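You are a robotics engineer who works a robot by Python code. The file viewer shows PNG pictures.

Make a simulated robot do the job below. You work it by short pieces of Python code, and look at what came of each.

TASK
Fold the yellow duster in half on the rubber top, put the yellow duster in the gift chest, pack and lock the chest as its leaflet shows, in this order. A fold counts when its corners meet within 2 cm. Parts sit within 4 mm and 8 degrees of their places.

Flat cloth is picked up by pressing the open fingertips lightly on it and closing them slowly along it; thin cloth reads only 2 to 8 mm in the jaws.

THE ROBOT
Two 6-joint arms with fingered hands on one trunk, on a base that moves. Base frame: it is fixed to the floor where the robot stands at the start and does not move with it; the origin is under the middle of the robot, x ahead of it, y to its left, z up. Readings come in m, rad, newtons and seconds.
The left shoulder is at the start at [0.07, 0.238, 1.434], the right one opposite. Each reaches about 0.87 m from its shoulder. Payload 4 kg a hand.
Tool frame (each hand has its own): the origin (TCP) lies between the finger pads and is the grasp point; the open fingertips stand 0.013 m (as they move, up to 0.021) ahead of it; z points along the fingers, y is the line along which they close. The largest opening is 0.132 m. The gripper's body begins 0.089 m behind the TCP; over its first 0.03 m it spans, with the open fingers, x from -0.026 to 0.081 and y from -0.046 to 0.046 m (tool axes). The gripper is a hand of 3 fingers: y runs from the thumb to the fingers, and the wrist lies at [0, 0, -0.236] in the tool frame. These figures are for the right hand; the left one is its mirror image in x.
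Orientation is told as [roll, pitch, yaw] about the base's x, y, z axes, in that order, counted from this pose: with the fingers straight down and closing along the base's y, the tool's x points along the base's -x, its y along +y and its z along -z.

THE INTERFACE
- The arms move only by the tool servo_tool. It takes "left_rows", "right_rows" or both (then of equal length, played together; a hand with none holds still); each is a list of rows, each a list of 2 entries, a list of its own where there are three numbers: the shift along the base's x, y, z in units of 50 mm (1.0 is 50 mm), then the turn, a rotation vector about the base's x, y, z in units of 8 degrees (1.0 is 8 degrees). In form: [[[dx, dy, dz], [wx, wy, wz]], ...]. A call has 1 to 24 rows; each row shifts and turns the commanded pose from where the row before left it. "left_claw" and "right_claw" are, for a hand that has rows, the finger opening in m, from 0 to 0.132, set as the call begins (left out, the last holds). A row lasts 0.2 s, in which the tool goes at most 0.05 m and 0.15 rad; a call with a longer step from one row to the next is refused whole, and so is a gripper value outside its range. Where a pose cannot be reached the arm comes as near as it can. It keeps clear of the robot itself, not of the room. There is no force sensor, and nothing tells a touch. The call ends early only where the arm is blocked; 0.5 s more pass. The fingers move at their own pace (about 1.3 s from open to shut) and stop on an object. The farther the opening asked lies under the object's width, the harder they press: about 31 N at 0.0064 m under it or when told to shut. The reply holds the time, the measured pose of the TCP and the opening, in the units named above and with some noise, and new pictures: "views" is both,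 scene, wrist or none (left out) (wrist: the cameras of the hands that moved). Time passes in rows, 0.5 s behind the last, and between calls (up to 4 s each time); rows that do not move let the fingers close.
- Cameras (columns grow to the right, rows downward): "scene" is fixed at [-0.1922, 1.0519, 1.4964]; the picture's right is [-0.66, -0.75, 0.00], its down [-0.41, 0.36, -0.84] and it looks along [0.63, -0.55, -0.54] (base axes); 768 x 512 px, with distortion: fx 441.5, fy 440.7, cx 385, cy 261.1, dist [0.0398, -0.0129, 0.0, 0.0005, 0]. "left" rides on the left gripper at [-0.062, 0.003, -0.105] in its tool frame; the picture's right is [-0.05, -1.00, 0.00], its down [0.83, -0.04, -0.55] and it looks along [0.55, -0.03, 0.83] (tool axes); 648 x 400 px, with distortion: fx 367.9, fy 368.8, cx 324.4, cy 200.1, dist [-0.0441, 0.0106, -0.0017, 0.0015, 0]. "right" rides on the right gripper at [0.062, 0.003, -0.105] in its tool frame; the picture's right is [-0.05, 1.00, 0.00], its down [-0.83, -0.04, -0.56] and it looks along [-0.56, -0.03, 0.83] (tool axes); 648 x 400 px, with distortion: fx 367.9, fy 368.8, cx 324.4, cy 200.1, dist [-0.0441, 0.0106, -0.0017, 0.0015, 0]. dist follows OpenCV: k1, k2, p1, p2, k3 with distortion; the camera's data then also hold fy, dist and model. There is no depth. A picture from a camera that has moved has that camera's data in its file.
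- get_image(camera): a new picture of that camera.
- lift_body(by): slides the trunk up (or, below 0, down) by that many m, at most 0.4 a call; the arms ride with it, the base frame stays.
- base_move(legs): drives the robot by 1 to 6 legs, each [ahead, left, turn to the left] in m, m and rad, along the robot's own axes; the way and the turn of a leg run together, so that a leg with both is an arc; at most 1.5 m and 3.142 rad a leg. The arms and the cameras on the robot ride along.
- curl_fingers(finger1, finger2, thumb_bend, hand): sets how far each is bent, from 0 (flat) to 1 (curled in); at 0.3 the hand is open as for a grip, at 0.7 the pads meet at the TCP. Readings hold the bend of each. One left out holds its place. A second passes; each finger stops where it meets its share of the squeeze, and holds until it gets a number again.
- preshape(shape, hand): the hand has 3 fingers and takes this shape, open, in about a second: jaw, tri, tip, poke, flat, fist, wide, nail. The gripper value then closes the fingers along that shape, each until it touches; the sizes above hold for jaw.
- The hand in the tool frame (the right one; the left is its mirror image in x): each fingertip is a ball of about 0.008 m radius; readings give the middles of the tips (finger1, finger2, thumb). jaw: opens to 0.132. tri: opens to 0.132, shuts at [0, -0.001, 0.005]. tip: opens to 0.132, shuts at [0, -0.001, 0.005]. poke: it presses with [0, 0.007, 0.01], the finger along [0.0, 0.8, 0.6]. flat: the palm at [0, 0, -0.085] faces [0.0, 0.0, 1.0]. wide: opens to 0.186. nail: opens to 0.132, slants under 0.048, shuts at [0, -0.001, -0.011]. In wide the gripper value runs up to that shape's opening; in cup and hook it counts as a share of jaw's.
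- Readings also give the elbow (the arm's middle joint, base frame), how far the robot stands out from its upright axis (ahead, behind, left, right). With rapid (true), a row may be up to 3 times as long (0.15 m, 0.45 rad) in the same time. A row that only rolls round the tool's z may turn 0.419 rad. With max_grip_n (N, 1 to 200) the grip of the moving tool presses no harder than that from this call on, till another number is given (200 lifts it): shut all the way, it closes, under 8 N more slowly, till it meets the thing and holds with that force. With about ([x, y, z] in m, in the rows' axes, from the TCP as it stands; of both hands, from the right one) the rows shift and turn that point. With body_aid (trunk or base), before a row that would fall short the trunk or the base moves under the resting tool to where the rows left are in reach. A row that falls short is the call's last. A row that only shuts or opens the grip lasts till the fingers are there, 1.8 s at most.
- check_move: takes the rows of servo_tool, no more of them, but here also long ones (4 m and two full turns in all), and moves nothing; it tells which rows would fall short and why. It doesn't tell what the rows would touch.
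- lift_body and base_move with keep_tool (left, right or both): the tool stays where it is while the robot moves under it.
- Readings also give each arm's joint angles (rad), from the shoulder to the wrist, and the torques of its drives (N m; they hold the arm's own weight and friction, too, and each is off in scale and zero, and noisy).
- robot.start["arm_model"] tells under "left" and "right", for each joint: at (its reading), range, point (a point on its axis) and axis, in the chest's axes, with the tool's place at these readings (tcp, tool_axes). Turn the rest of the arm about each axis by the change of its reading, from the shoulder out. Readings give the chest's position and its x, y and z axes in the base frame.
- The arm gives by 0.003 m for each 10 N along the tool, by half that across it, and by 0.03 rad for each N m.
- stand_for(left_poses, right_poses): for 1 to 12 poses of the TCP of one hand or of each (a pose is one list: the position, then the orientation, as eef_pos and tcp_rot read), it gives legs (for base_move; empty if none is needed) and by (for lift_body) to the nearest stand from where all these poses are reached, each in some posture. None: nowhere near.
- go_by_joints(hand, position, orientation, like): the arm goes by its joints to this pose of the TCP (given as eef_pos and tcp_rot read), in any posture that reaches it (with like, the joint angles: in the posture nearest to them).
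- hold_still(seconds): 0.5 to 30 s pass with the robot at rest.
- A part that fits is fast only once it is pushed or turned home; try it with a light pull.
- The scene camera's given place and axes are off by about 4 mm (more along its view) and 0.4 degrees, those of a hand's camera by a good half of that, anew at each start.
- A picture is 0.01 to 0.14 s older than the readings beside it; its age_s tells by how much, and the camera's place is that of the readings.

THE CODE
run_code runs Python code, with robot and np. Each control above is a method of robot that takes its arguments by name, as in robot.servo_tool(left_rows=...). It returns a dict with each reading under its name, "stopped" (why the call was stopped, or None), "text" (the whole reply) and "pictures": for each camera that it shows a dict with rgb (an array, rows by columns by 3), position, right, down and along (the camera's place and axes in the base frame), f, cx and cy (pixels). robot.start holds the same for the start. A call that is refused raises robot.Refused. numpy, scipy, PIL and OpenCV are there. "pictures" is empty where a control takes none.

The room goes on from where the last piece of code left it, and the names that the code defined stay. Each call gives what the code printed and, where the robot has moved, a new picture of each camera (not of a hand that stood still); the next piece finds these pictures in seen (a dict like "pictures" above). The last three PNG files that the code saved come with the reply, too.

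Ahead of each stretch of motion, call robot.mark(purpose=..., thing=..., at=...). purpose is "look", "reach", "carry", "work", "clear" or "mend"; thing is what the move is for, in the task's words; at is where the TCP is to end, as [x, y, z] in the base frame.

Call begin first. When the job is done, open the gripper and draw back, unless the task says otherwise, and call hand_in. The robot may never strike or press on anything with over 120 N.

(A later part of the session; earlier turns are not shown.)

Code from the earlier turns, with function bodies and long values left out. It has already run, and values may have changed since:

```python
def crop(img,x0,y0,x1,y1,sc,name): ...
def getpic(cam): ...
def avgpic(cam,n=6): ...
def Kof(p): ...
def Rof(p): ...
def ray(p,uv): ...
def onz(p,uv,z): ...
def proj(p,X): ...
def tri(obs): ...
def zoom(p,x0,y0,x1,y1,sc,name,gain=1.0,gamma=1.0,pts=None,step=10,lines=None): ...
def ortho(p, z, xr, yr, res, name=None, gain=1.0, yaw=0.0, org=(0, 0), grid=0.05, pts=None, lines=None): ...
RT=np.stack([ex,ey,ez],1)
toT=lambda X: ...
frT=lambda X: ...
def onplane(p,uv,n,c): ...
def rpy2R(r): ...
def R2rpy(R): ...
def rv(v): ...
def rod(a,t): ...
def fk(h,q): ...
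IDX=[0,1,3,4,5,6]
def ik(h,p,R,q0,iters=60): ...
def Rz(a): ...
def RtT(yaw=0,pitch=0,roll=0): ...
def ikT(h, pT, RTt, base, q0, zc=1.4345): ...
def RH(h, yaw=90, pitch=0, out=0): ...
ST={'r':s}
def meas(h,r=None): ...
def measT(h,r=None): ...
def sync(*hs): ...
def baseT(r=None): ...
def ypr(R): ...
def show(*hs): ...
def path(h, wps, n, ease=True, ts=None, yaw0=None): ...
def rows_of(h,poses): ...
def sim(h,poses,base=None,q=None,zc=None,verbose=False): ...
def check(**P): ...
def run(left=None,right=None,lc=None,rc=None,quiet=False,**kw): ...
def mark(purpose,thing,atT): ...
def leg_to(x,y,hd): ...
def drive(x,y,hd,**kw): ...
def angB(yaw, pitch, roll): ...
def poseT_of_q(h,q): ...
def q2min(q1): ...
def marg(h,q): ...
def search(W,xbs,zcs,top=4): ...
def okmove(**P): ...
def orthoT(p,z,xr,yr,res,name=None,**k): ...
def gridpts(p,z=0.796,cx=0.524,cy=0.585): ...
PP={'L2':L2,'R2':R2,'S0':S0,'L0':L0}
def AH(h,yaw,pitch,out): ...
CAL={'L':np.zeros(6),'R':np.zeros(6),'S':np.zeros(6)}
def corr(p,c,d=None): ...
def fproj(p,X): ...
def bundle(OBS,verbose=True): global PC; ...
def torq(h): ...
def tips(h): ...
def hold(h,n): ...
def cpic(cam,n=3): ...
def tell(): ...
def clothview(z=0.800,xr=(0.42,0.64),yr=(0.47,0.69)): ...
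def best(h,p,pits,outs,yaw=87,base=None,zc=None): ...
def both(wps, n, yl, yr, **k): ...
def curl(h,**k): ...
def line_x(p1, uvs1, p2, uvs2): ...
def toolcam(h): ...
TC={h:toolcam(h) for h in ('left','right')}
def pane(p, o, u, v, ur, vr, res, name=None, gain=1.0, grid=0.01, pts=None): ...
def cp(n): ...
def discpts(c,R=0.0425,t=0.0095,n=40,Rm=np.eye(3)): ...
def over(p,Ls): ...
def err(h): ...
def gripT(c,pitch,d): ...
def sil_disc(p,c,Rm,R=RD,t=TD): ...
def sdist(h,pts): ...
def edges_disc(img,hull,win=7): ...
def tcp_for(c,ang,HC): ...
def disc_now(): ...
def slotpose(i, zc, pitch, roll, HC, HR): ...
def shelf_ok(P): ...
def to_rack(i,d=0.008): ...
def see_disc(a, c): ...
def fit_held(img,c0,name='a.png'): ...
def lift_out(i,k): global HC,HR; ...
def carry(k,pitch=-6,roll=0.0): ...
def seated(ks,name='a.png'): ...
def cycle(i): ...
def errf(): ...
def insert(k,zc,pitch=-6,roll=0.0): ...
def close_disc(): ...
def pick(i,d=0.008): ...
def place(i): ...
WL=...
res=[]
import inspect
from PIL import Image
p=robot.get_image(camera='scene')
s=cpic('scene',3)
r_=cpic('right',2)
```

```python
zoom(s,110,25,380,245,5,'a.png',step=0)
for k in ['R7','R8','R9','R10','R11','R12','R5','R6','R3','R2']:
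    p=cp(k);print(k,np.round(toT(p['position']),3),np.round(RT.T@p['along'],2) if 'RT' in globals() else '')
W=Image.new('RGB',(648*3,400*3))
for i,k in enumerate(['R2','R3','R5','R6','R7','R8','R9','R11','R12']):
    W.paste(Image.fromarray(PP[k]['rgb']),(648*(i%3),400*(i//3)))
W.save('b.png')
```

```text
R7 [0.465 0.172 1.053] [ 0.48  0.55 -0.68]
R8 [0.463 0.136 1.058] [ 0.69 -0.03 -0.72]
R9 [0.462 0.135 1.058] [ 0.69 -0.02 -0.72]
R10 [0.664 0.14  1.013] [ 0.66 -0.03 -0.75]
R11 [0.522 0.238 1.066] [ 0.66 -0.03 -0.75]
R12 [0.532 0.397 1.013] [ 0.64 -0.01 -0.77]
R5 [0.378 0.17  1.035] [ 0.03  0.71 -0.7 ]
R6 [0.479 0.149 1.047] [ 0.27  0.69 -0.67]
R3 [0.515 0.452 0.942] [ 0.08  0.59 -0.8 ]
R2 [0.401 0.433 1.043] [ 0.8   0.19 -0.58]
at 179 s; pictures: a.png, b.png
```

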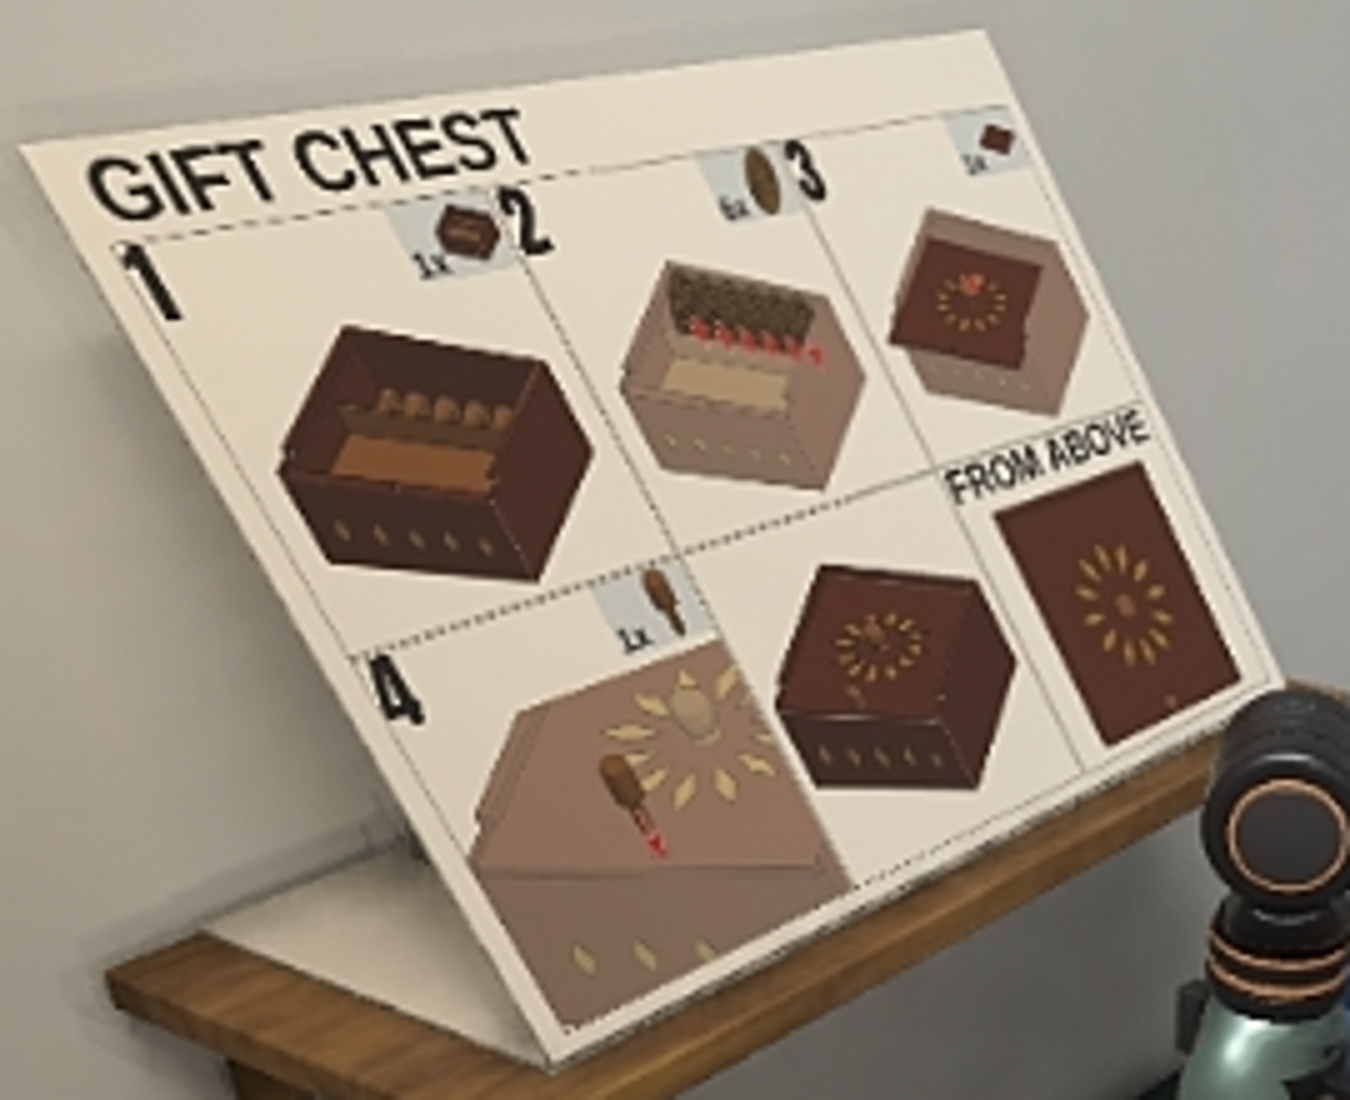

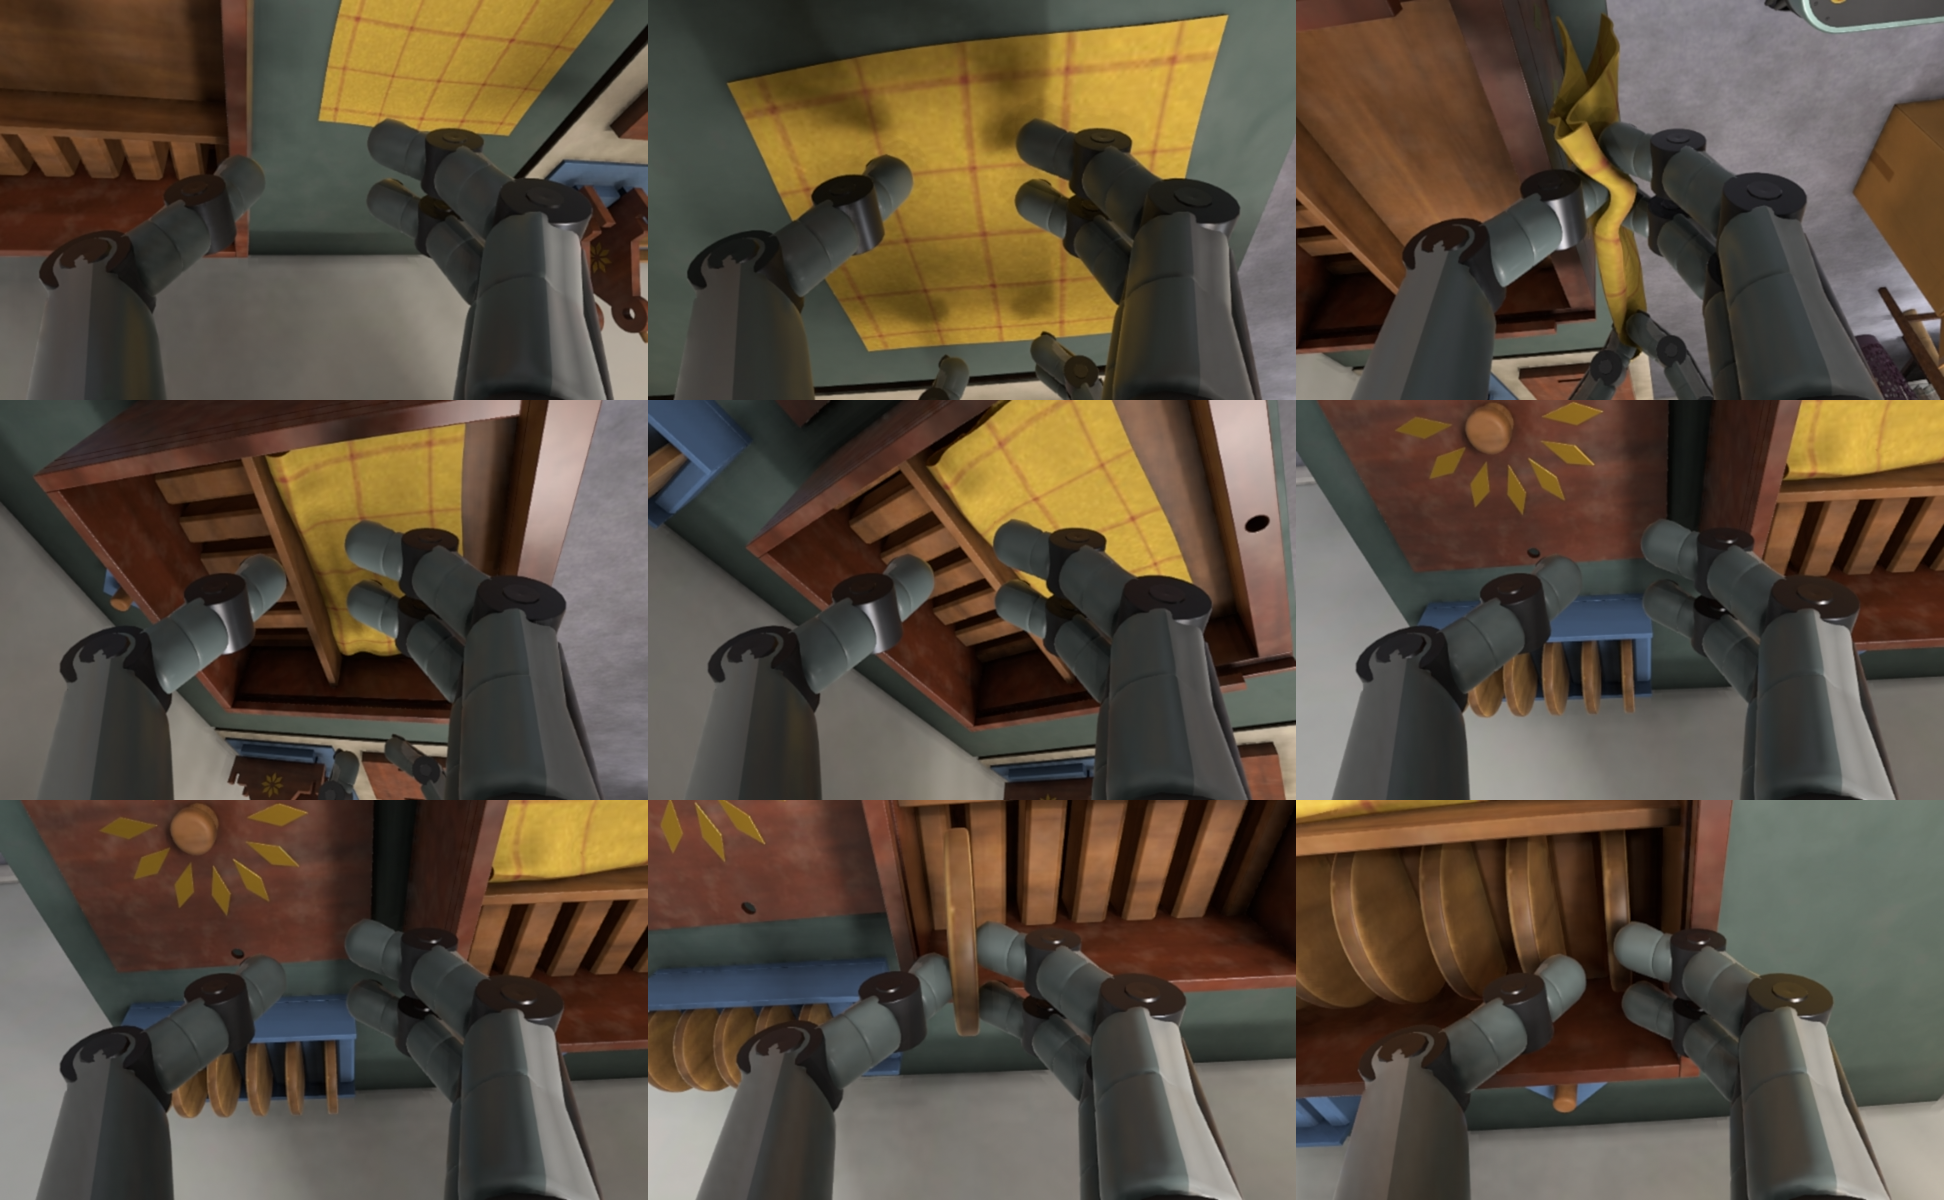

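```python
PP['R13']=avgpic('right',6);PP['S13']=avgpic('scene',8)
ims=[]
for k in ['R13','S13','L4','L5','L6','R6','R12','S0']:
    p=corr(PP[k],CAL[k[0]]);uv=fproj(p,frT(np.array([[0.76,0.355,0.835]])))[0];d=np.linalg.norm(p['position']-frT([0.76,0.355,0.835]))
    print(k,np.round(uv,1),round(d,3),np.round(toT(p['position']),3))
    w=int(max(20,0.05/d*380));x0=int(uv[0]-w);y0=int(uv[1]-w)
    zoom(p,x0,y0,x0+2*w,y0+2*w,480/(2*w),'t.png',gain=1.5,step=10 if w<40 else 20);ims.append(Image.open('t.png').copy())
W=Image.new('RGB',(1920,960))
for i,im in enumerate(ims): W.paste(im,(480*(i%4),480*(i//4)))
W.save('a.png')
```

```text
R13 [277.7 284.7] 0.292 [0.532 0.397 1.013]
S13 [320.9 277.7] 1.168 [0.106 1.061 1.496]
L4 [440.3 356.9] 0.456 [0.562 0.733 0.996]
L5 [917.  162.3] 0.44 [0.382 0.461 1.033]
L6 [576.2 130.7] 0.364 [0.485 0.474 1.042]
R6 [132.5 198.9] 0.408 [0.479 0.149 1.047]
R12 [277.7 284.7] 0.292 [0.532 0.397 1.013]
S0 [320.9 277.7] 1.168 [0.106 1.061 1.496]
at 179 s; pictures: t.png, a.png
```

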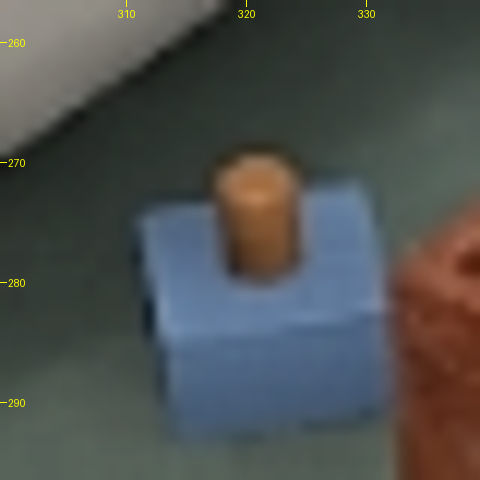

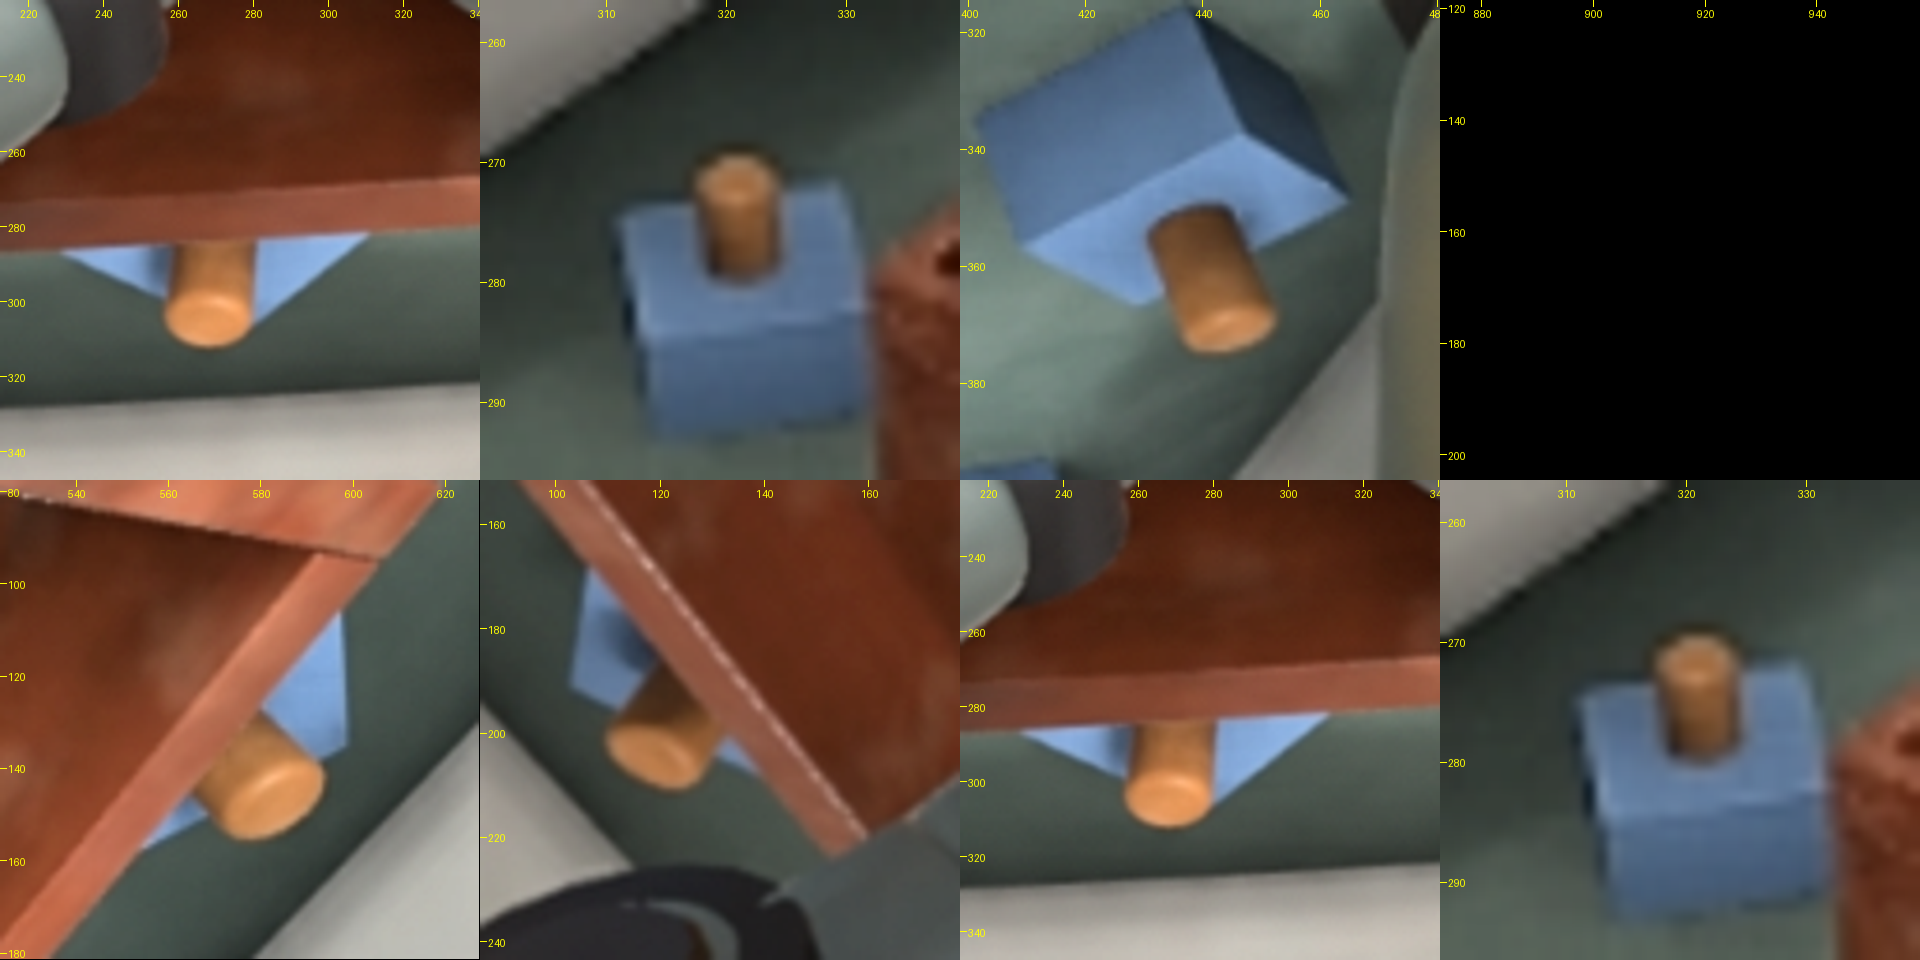

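```python
def C_(k): return corr(PP[k],CAL[k[0]])
def triT(obs):
    A=np.zeros((3,3));b=np.zeros(3);L=[]
    for k,(u,v) in obs.items():
        p=C_(k) if isinstance(k,str) else k;d=ray(p,u,v);d=np.array(d[1] if isinstance(d,tuple) else d);d=d/np.linalg.norm(d);M=np.eye(3)-np.outer(d,d);w=1/np.linalg.norm(p['position']-frT([0.6,0.3,0.85]))**2;A+=M*w;b+=w*M@p['position'];L.append((k,p,u,v))
    X=np.linalg.solve(A,b)
    print(np.round(toT(X),4),{k:np.round(fproj(p,X[None])[0]-[u,v],1).tolist() for k,p,u,v in L});return toT(X)
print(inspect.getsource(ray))
top=triT({'R13':(267.8,304.3),'S13':(320.9,271.8),'L4':(444.2,370.3),'L6':(581.7,145.3),'R6':(119.2,204.3)})
c1=triT({'S13':(313.0,284.2),'L4':(446.3,337.3),'R6':(102.5,191)})
c2=triT({'S13':(311.2,274.3),'L4':(464.8,349),'L6':(598.5,135),'R6':(102.5,191)})
c2=triT({'S13':(311.2,274.3),'L4':(464.8,349),'L6':(598.5,135)})
c1=triT({'S13':(313.0,284.2),'L4':(446.3,337.3)})
c3=triT({'S13':(332.0,282.0),'L4':(409,356.3)})
c4=triT({'S13':(329.3,272.0),'L4':(429,366.7)})
```

```text
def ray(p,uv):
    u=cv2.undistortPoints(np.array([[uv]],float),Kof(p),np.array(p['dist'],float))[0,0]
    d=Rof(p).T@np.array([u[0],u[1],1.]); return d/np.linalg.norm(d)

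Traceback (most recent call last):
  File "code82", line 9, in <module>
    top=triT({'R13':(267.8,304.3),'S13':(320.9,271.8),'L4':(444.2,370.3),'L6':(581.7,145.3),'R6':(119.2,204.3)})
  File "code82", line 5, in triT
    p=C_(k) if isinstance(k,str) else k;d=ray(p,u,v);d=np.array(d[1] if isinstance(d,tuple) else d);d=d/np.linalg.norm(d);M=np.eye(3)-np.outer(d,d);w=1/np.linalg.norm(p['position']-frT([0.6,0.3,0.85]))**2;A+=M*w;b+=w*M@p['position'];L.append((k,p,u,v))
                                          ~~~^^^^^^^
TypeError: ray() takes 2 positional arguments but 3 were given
at 179 s; pictures: none, as the robot has not moved
```

```python
def triT(obs):
    A=np.zeros((3,3));b=np.zeros(3);L=[]
    for k,(u,v) in obs.items():
        p=C_(k);d=ray(p,(u,v));M=np.eye(3)-np.outer(d,d);w=1/np.linalg.norm(p['position']-frT([0.6,0.3,0.85]))**2;A+=M*w;b+=w*M@p['position'];L.append((k,p,u,v))
    X=np.linalg.solve(A,b)
    print(np.round(toT(X),4),{k:np.round(fproj(p,X[None])[0]-[u,v],1).tolist() for k,p,u,v in L});return toT(X)
top=triT({'R13':(267.8,304.3),'S13':(320.9,271.8),'L4':(444.2,370.3),'L6':(581.7,145.3),'R6':(119.2,204.3)})
c2=triT({'S13':(311.2,274.3),'L4':(464.8,349),'L6':(598.5,135)})
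c1=triT({'S13':(313.0,284.2),'L4':(446.3,337.3)})
c3=triT({'S13':(332.0,282.0),'L4':(409,356.3)})
c4=triT({'S13':(329.3,272.0),'L4':(429,366.7),'R6':(102.5,191)})
def cyl(c,r,z0,z1,n=40):
    a=np.linspace(0,2*np.pi,n);return [frT(np.c_[c[0]+r*np.cos(a),c[1]+r*np.sin(a),np.full(n,z)]) for z in (z0,z1)]
ims=[]
for k in ['R13','S13','L4','L6','R6']:
    p=C_(k);uv=fproj(p,frT(np.array([top-[0,0,0.012]])))[0];d=np.linalg.norm(p['position']-frT(top))
    w=int(max(12,0.03/d*380));x0=int(uv[0]-w);y0=int(uv[1]-w)
    zoom(p,x0,y0,x0+2*w,y0+2*w,480/(2*w),'t.png',gain=1.5,step=10,lines=[fproj(p,L) for L in cyl(top,0.008,top[2]-0.024,top[2])]);ims.append(Image.open('t.png').copy())
W=Image.new('RGB',(1440,960))
for i,im in enumerate(ims): W.paste(im,(480*(i%3),480*(i//3)))
W.save('t.png')
```

```text
[0.763  0.3483 0.8484] {'R13': [0.6, -2.1], 'S13': [0.3, 0.1], 'L4': [1.5, 0.8], 'L6': [1.8, 2.5], 'R6': [-0.2, 0.0]}
[0.7963 0.3497 0.8279] {'S13': [0.6, 0.4], 'L4': [0.4, 0.2], 'L6': [-0.0, -0.0]}
[0.7625 0.3811 0.8264] {'S13': [0.9, 0.8], 'L4': [0.5, 0.2]}
[0.7288 0.3465 0.8262] {'S13': [0.5, 0.6], 'L4': [0.3, 0.2]}
[0.7628 0.3287 0.8454] {'S13': [-3.1, -2.6], 'L4': [9.9, 9.6], 'R6': [5.7, -3.5]}
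at 179 s; pictures: t.png
```

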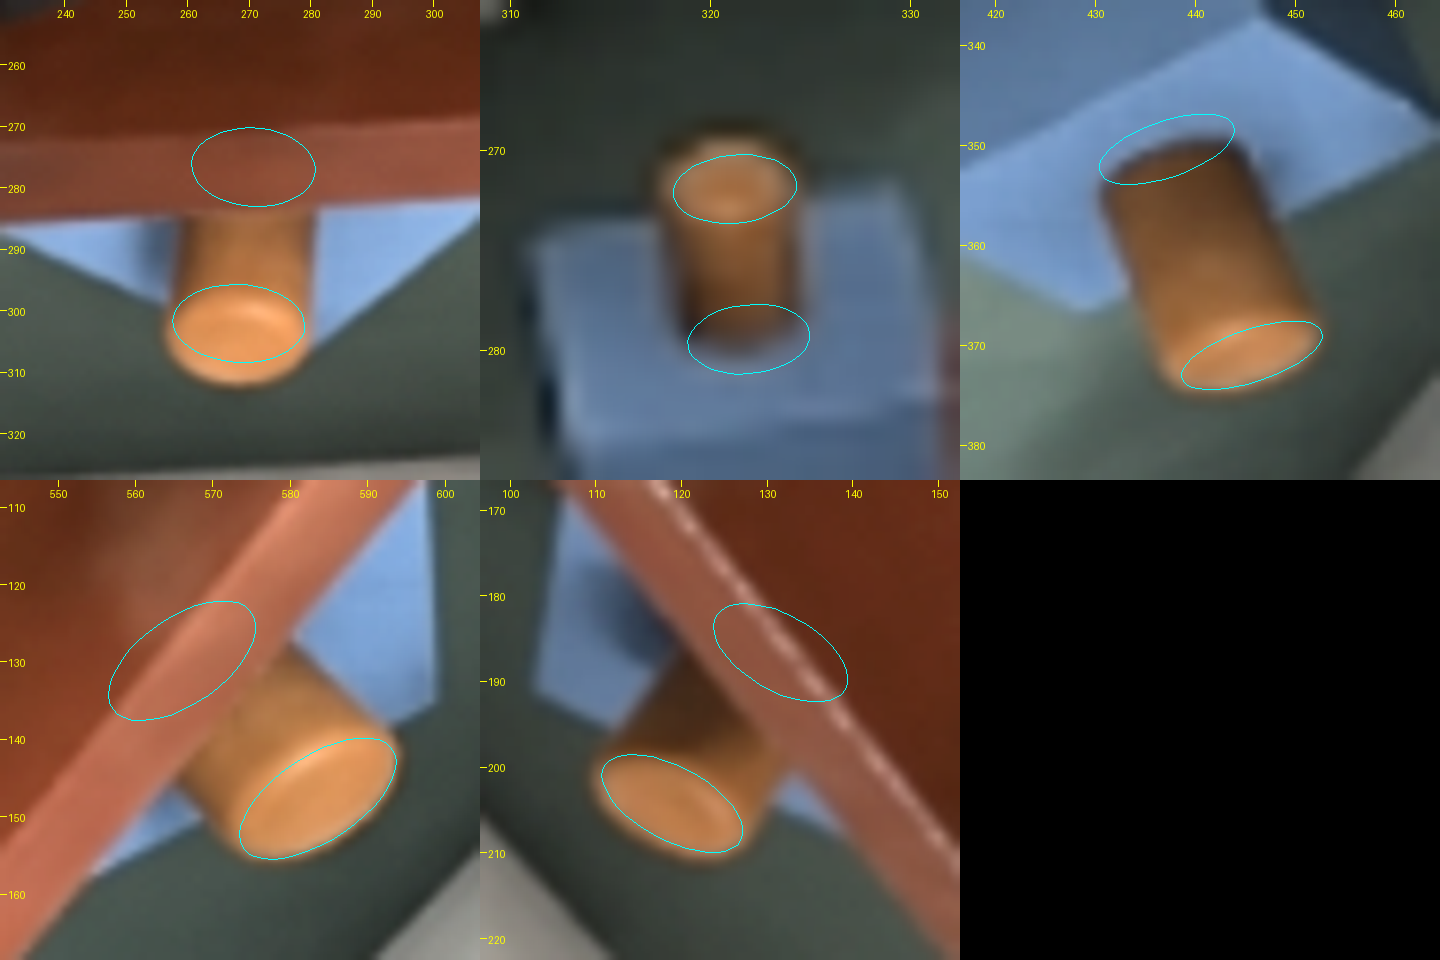

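```python
PEG=np.array([0.7627,0.348,0.838])
def evalseq(h,poses,base,zc,q0):
    q=np.array(q0);m=9;Q=[];PT=[]
    for p,R in poses:
        q,e,mg,pts=ikT(h,p,R,base,q,zc);m=min(m,marg(h,q)-10*e);Q.append(q.copy());PT.append(pts)
        if m<-0.3: break
    return m,Q,PT
qR=np.array(ST['r']['right_joint angles']);qL=np.array(ST['r']['left_joint angles'])
def lidposes(y1):
    W=[((0.5327,0.3115,0.921),y1),((0.41,0.3115,0.921),y1),((0.29,0.3115,0.921),y1),((0.30,0.26,0.955),y1-40),((0.38,0.16,0.955),y1-90),((0.46,0.09,0.955),y1-135),((0.5378,0.0545,0.94),y1-180),((0.5378,0.0545,0.83),y1-180)]
    return [(np.array(p),RtT(y,0,0)) for p,y in W]
res=[]
import time;t0=time.time()
for zc in (1.379,1.44,1.49):
  for hd in (12,22,32.1,42):
    for xb in (-0.16,-0.12,-0.08,-0.04):
      for yb in (0.26,0.32,0.38,0.44):
        m,Q,_=evalseq('right',lidposes(-25),(xb,yb,hd),zc,qR);res.append((round(m,3),xb,yb,hd,zc))
res.sort(reverse=True);print(time.time()-t0)
for r in res[:12]: print(r)
print([r for r in res if r[4]==1.379][:6])
```

```text
26.681200981140137
(np.float64(0.298), -0.04, 0.38, 32.1, 1.49)
(np.float64(0.231), -0.08, 0.38, 32.1, 1.44)
(np.float64(0.21), -0.08, 0.32, 42, 1.49)
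(np.float64(0.203), -0.04, 0.44, 22, 1.44)
(np.float64(0.18), -0.16, 0.26, 42, 1.44)
(np.float64(0.174), -0.12, 0.26, 42, 1.44)
(np.float64(0.153), -0.12, 0.26, 42, 1.49)
(np.float64(0.152), -0.12, 0.32, 32.1, 1.44)
(np.float64(0.109), -0.12, 0.38, 32.1, 1.44)
(np.float64(0.099), -0.08, 0.26, 42, 1.49)
(np.float64(0.096), -0.16, 0.38, 32.1, 1.379)
(np.float64(0.083), -0.12, 0.38, 32.1, 1.379)
[(np.float64(0.096), -0.16, 0.38, 32.1, 1.379), (np.float64(0.083), -0.12, 0.38, 32.1, 1.379), (np.float64(0.068), -0.08, 0.44, 22, 1.379), (np.float64(0.059), -0.12, 0.44, 22, 1.379), (np.float64(0.032), -0.16, 0.26, 42, 1.379), (np.float64(-0.027), -0.12, 0.26, 42, 1.379)]
at 179 s; pictures: none, as the robot has not moved
```

```python
mark('clear','disc',(0.605,0.394,1.02))
r=robot.lift_body(by=0.108);ST['r']=r;sync();show()
mark('reach','lid',(0.5378,0.0545,0.83))
drive(-0.04,0.38,32.1)
```

```text
t 181.2 stopped None base [-0.0006  0.2994 32.1285] zc 1.4866
left T [0.2085 0.8265 1.1366] err [0. 0. 0.] ypr [-176.6  -26.7    9.8] gap 0.0211 q [-0.213  0.976  2.253  0.782 -1.29  -1.457]
right T [0.604  0.394  1.0206] err [0. 0. 0.] ypr [-0.2 -5.9  1.6] gap 0.0162 q [ 0.401 -0.012  1.428 -0.042 -1.726 -1.014]
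t 183.0 stopped None base [-0.0415  0.3819 31.7847] zc 1.4877
left T [0.1687 0.9095 1.1367] err [0. 0. 0.] ypr [-176.6  -26.7    9.7] gap 0.0211 q [-0.213  0.977  2.255  0.782 -1.29  -1.456]
right T [0.5656 0.4773 1.0228] err [0. 0. 0.] ypr [-0.2 -5.9  1.5] gap 0.0163 q [ 0.401 -0.014  1.433 -0.042 -1.73  -1.014]
at 183 s; pictures: scene, right, left
```

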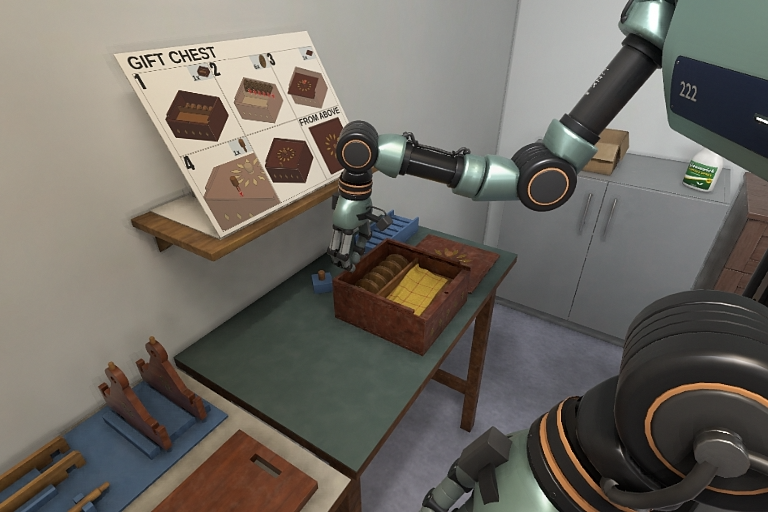

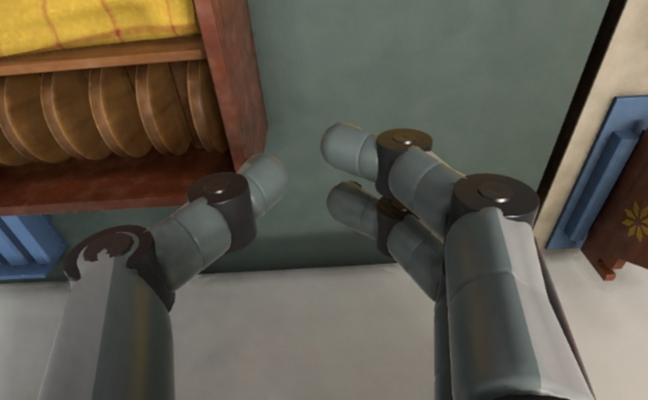

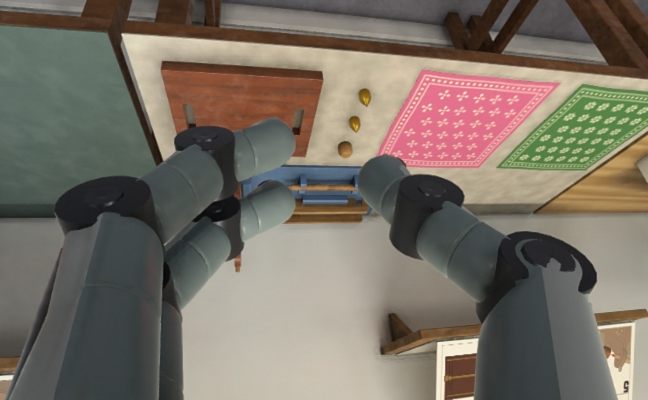

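```python
print(TC['right'])
def fakecam(h,pT,RTt,img):
    p=dict(cpic(h,1)) if not isinstance(img,dict) else dict(img)
    return p
pr=cpic('right',2);p0,R0m=measT('right')
camp=R0m.T@(toT(pr['position'])-p0)
def vT(v): return toT(np.array(v))-toT(np.zeros(3))
def vB(v): return frT(np.array(v))-frT(np.zeros(3))
camR={k:R0m.T@vT(pr[k]) for k in ('right','down','along')}
def camat(pT,R,p=pr):
    q=dict(p);q['position']=frT(pT+R@camp)
    for k in camR: q[k]=vB(R@camR[k])
    return q
def seg(*P,n=12):
    P=np.array(P,float);return frT(np.concatenate([np.linspace(a,b,n) for a,b in zip(P[:-1],P[1:])]))
def circ(c,r,n=24):
    a=np.linspace(0,2*np.pi,n);return frT(np.c_[c[0]+r*np.cos(a),c[1]+r*np.sin(a),np.full(n,c[2])])
W=Image.new('RGB',(648*3,800))
for i,yw in enumerate((-15,-25,-35)):
  for j,kx in enumerate((0.29,0.325)):
    q=camat(np.array([kx,0.3115,0.925]),RtT(yw,0,0));zl=0.903
    L=[seg((kx-0.05,0.1998,zl),(kx+0.118,0.1998,zl),(kx+0.118,0.4232,zl),(kx,0.4232,zl)),circ((0.4257,0.3115,0.896),0.005),seg((0.4165,0.43,0.896),(0.4165,0.1945,0.896)),seg((0.4165,0.1987,0.905),(0.446,0.1987,0.905),(0.446,0.205,0.9115),(0.6,0.205,0.9115)),circ((kx,0.3115,0.93),0.0127)]
    zoom(q,0,0,648,400,1,'t.png',step=0,lines=[fproj(q,l) for l in L]);W.paste(Image.open('t.png'),(648*i,400*j))
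W.save('t.png')
```

```text
{'position': array([ 0.0649,  0.0059, -0.1077]), 'right': array([-0.0516,  0.9987, -0.0018]), 'down': array([-0.8313, -0.0439, -0.5541]), 'along': array([-0.5534, -0.0271,  0.8324]), 'f': 367.9, 'cx': 324.4, 'cy': 200.1, 'fy': 368.8, 'dist': array([-0.0441,  0.0106, -0.0017,  0.0015,  0.    ]), 'model': 'radial', 'age_s': 0.049, 'rgb': array([[[ 86,  86,  89],
        [ 87,  86,  89],
        [ 86,  86,  89],
        ...,
        [ 46,  31,  21],
        [ 47,  32,  22],
        [ 45,  31,  20]],

       [[ 87,  87,  89],
        [ 88,  88,  89],
        [ 87,  87,  89],
        ...,
        [ 46,  30,  21],
        [ 46,  30,  21],
        [ 46,  30,  21]],

       [[ 86,  87,  88],
        [ 86,  87,  88],
        [ 86,  86,  88],
        ...,
        [ 46,  30,  21],
        [ 45,  29,  20],
        [ 44,  29,  20]],

       ...,

       [[134, 135, 134],
        [135, 136, 135],
        [134, 136, 134],
        ...,
        [171, 171, 168],
        [172, 172, 170],
        [172, 171, 169]],

       [[135, 136, 135],
        [135, 137, 136],
        [135, 137, 135],
        ...,
        [172, 171, 169],
        [172, 172, 169],
        [173, 172, 169]],

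       [[135, 136, 135],
        [134, 136, 134],
        [134, 136, 135],
        ...,
        [172, 172, 169],
        [172, 171, 169],
        [173, 173, 170]]], shape=(400, 648, 3), dtype=uint8)}
at 183 s; pictures: t.png
```

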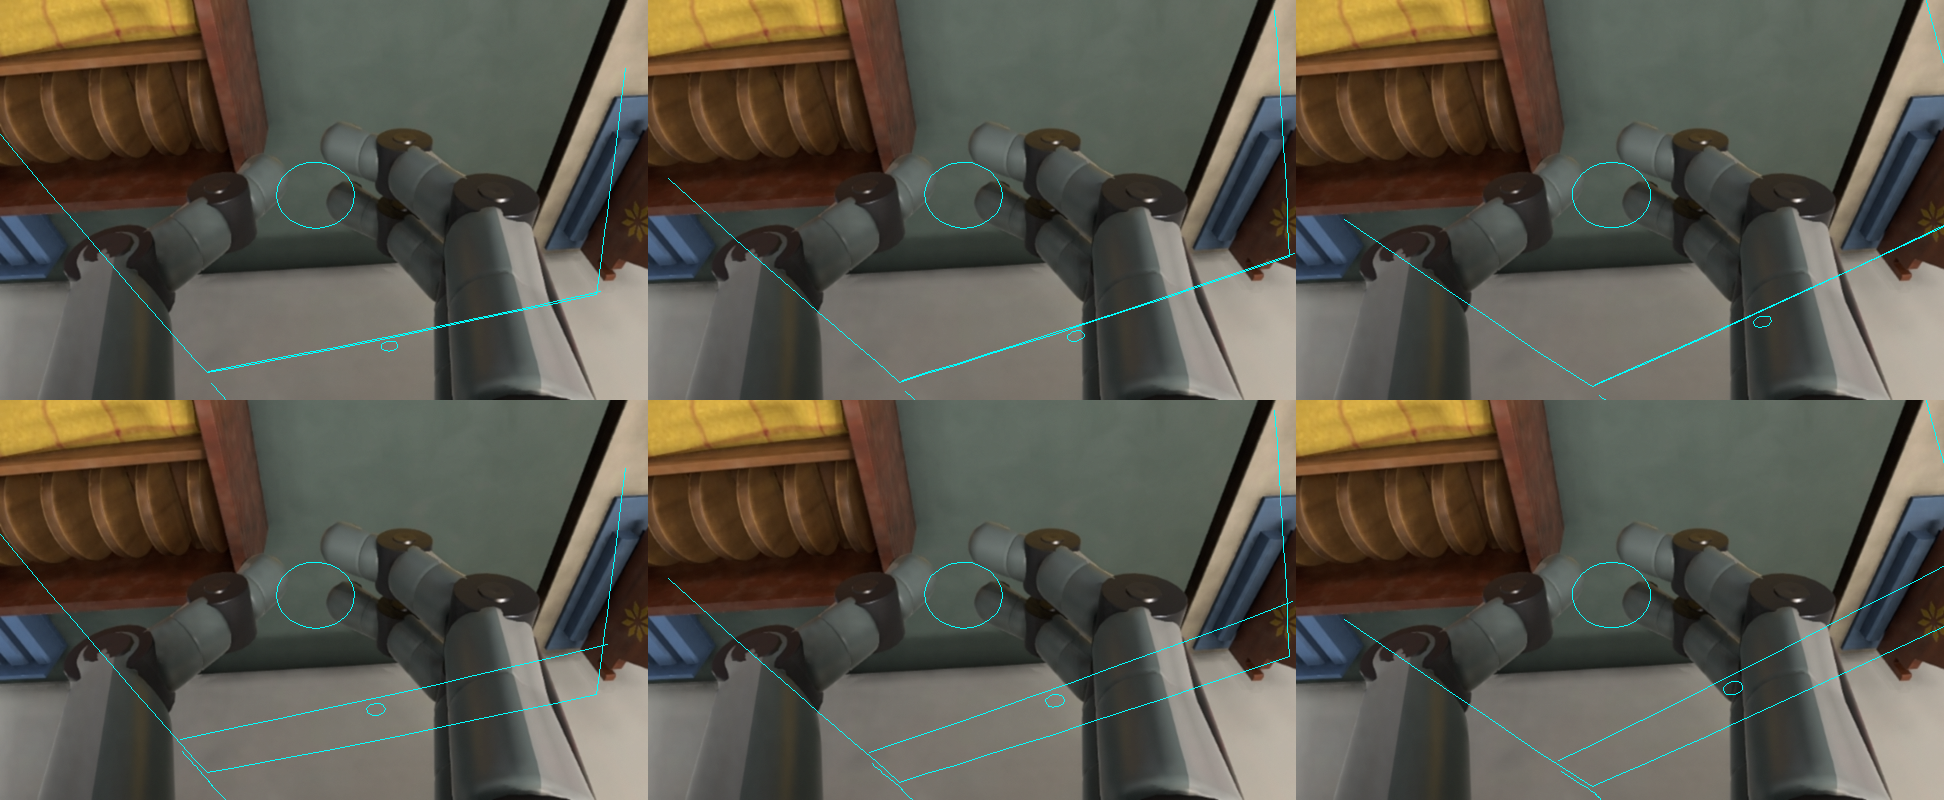

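```python
P=path('right',[((0.52,0.30,1.0),(-75,-2,0)),((0.53,0.11,0.96),(-150,0,0)),((0.536,0.058,0.90),(-190,0,0))],24,ease=False,ts=[0.40,0.79,1.0],yaw0=0)
sim('right',P);print(shelf_ok(P));check(right=P)
print(np.round([p+R@np.array([0.081,0,-0.11]) for p,R in P][::3],3))
```

```text
right model: margin (0.2, 5) err 0.0000 q end [-0.21  0.87  1.24  0.95 -1.16  2.03]
0.0614089896331597
right max step 0.022955069724583593 0.14061228722492308
every row is in reach
right fingertips at the last pose, as now bent (base frame): [[0.512, 0.193, 0.893], [0.489, 0.19, 0.893], [0.497, 0.221, 0.894]]
[[0.468 0.468 1.123]
 [0.461 0.446 1.121]
 [0.472 0.415 1.115]
 [0.5   0.371 1.108]
 [0.537 0.306 1.099]
 [0.573 0.226 1.087]
 [0.6   0.15  1.07 ]
 [0.614 0.083 1.038]]
at 183 s; pictures: scene
```

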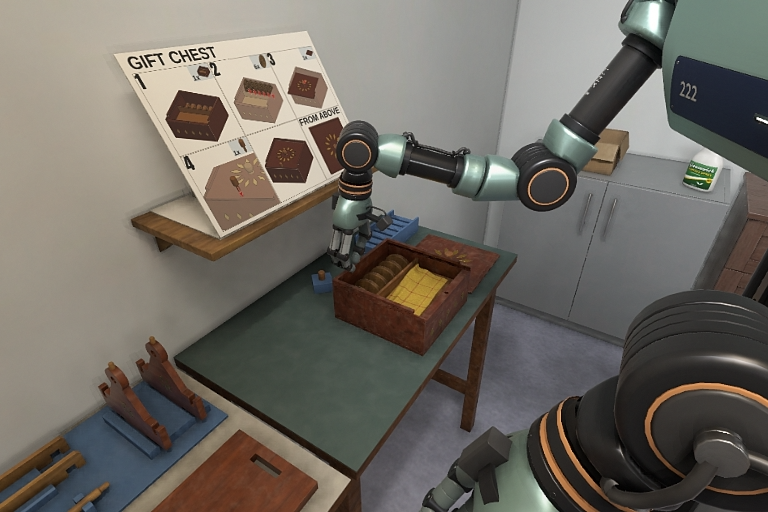

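```python
P=path('right',[((0.52,0.30,1.0),(-75,-2,0)),((0.53,0.11,0.955),(-150,0,0)),((0.5375,0.0555,0.875),(-193,0,0))],24,ease=False,ts=[0.39,0.775,1.0],yaw0=0)
sim('right',P)
mark('reach','lid',(0.5378,0.0545,0.83))
run(right=P,rc=0.048,max_grip_n=35)
PP['R14']=avgpic('right',5);zoom(C_('R14'),0,0,648,400,2.5,'t.png',gain=1.3,step=20)
```

```text
right model: margin (0.199, 4) err 0.0000 q end [-0.15  0.8   1.13  0.9  -1.13  2.01]
t 188.8 stopped None base [-0.0413  0.3816 31.7847] zc 1.4861
right T [0.5372 0.0542 0.8726] err [-0.3 -1.3 -2.4] ypr [166.7   0.   -0.4] gap 0.0469 q [-0.176  0.806  1.161  0.899 -1.124  2.037]
at 189 s; pictures: scene, right, left, t.png
```

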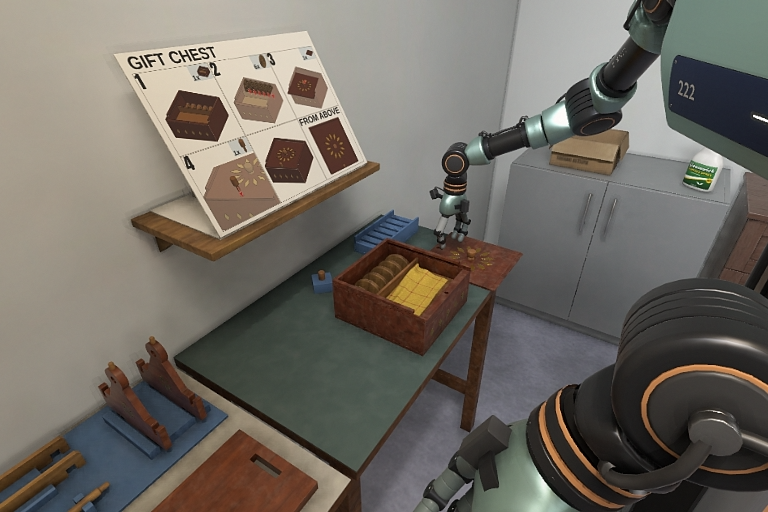

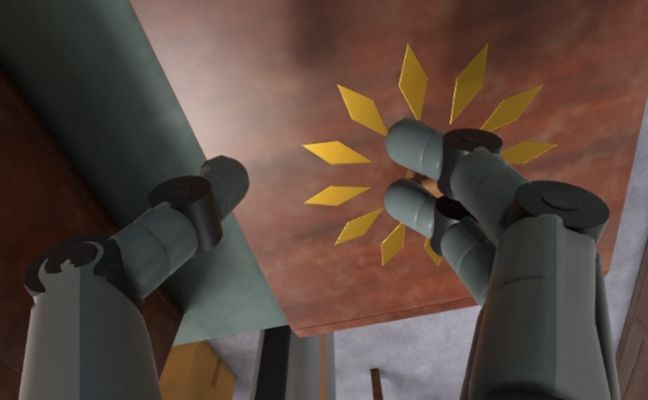

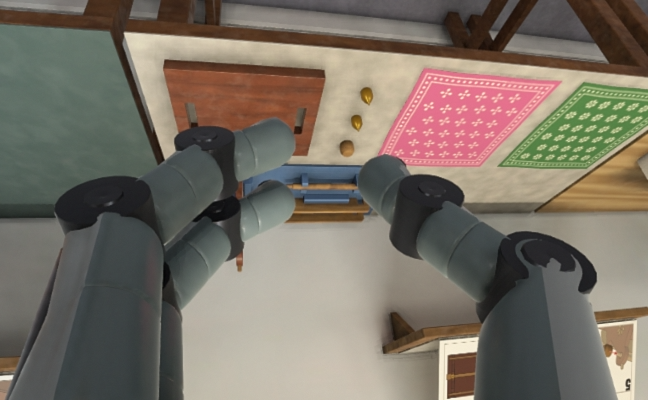

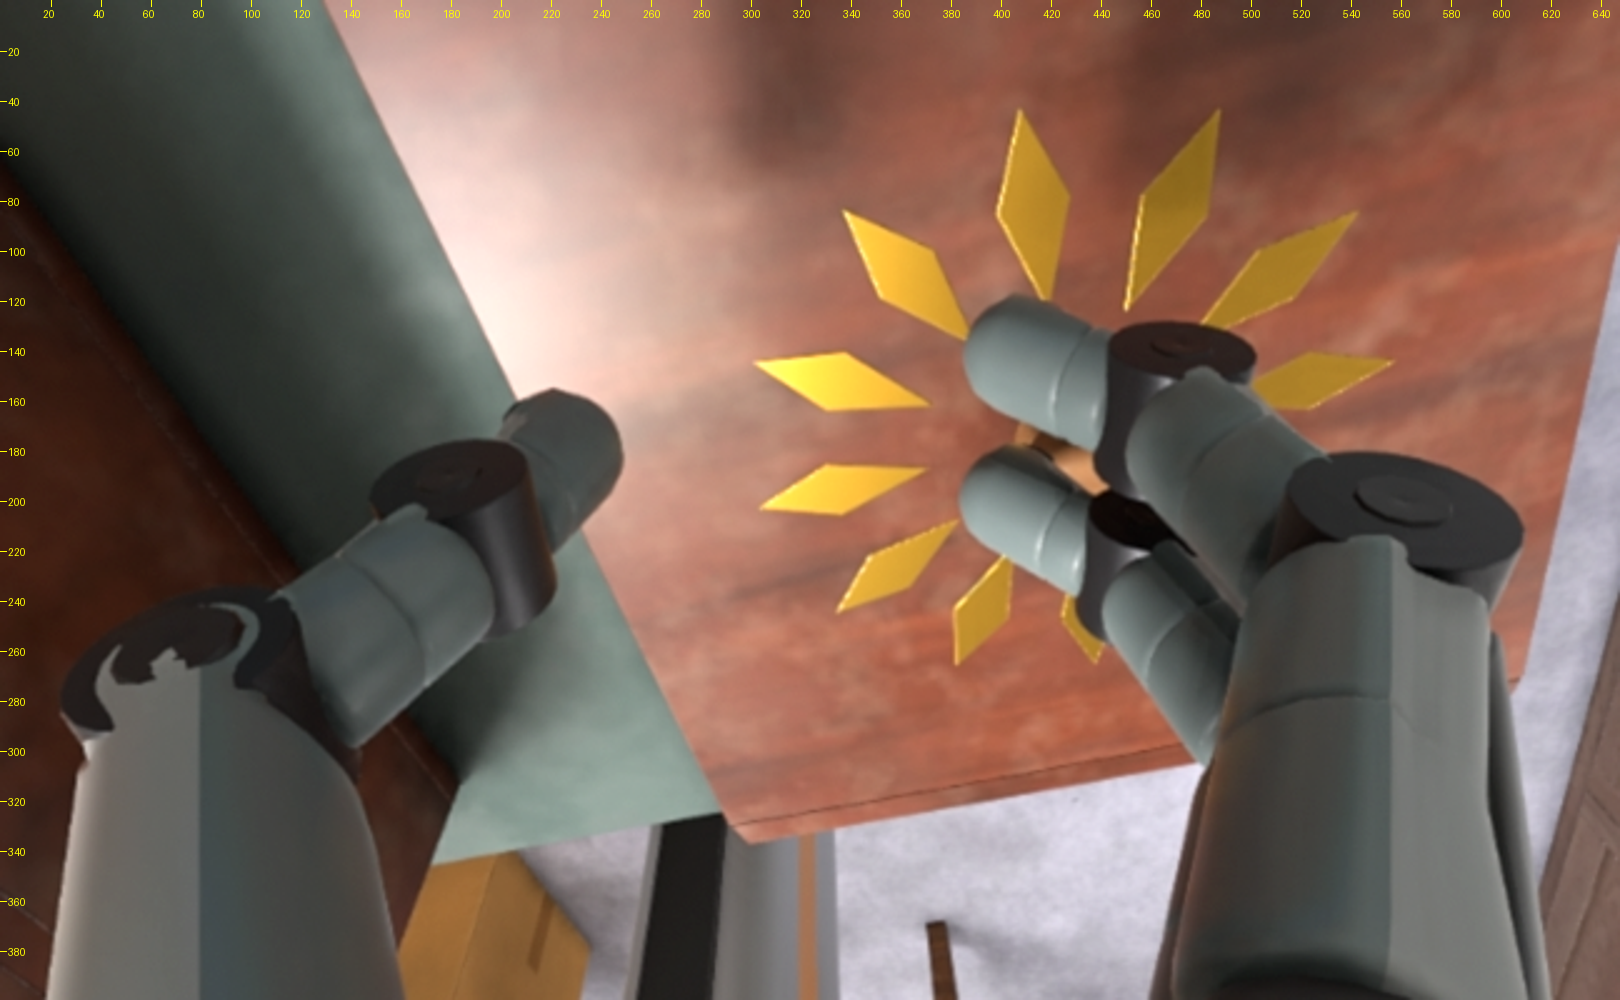

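```python
PP['S14']=avgpic('scene',8)
a=C_('S13');b=C_('S14')
zoom(a,290,190,540,370,3.6,'a.png',gain=1.4,step=20);zoom(b,290,190,540,370,3.6,'b.png',gain=1.4,step=20)
W=Image.new('RGB',(1800,648));W.paste(Image.open('a.png'),(0,0));W.paste(Image.open('b.png'),(900,0));W.save('a.png')
pane(C_('R14'),(0,0,0.8055),(0,-1,0),(1,0,0),(-0.22,0.15),(0.33,0.66),0.00035,'b.png',gain=1.3,grid=0.02)
print(tips('right'))
```

```text
[[0.541  0.0203 0.8678]
 [0.5182 0.0255 0.8683]
 [0.5446 0.0863 0.8689]]
at 189 s; pictures: a.png, b.png
```

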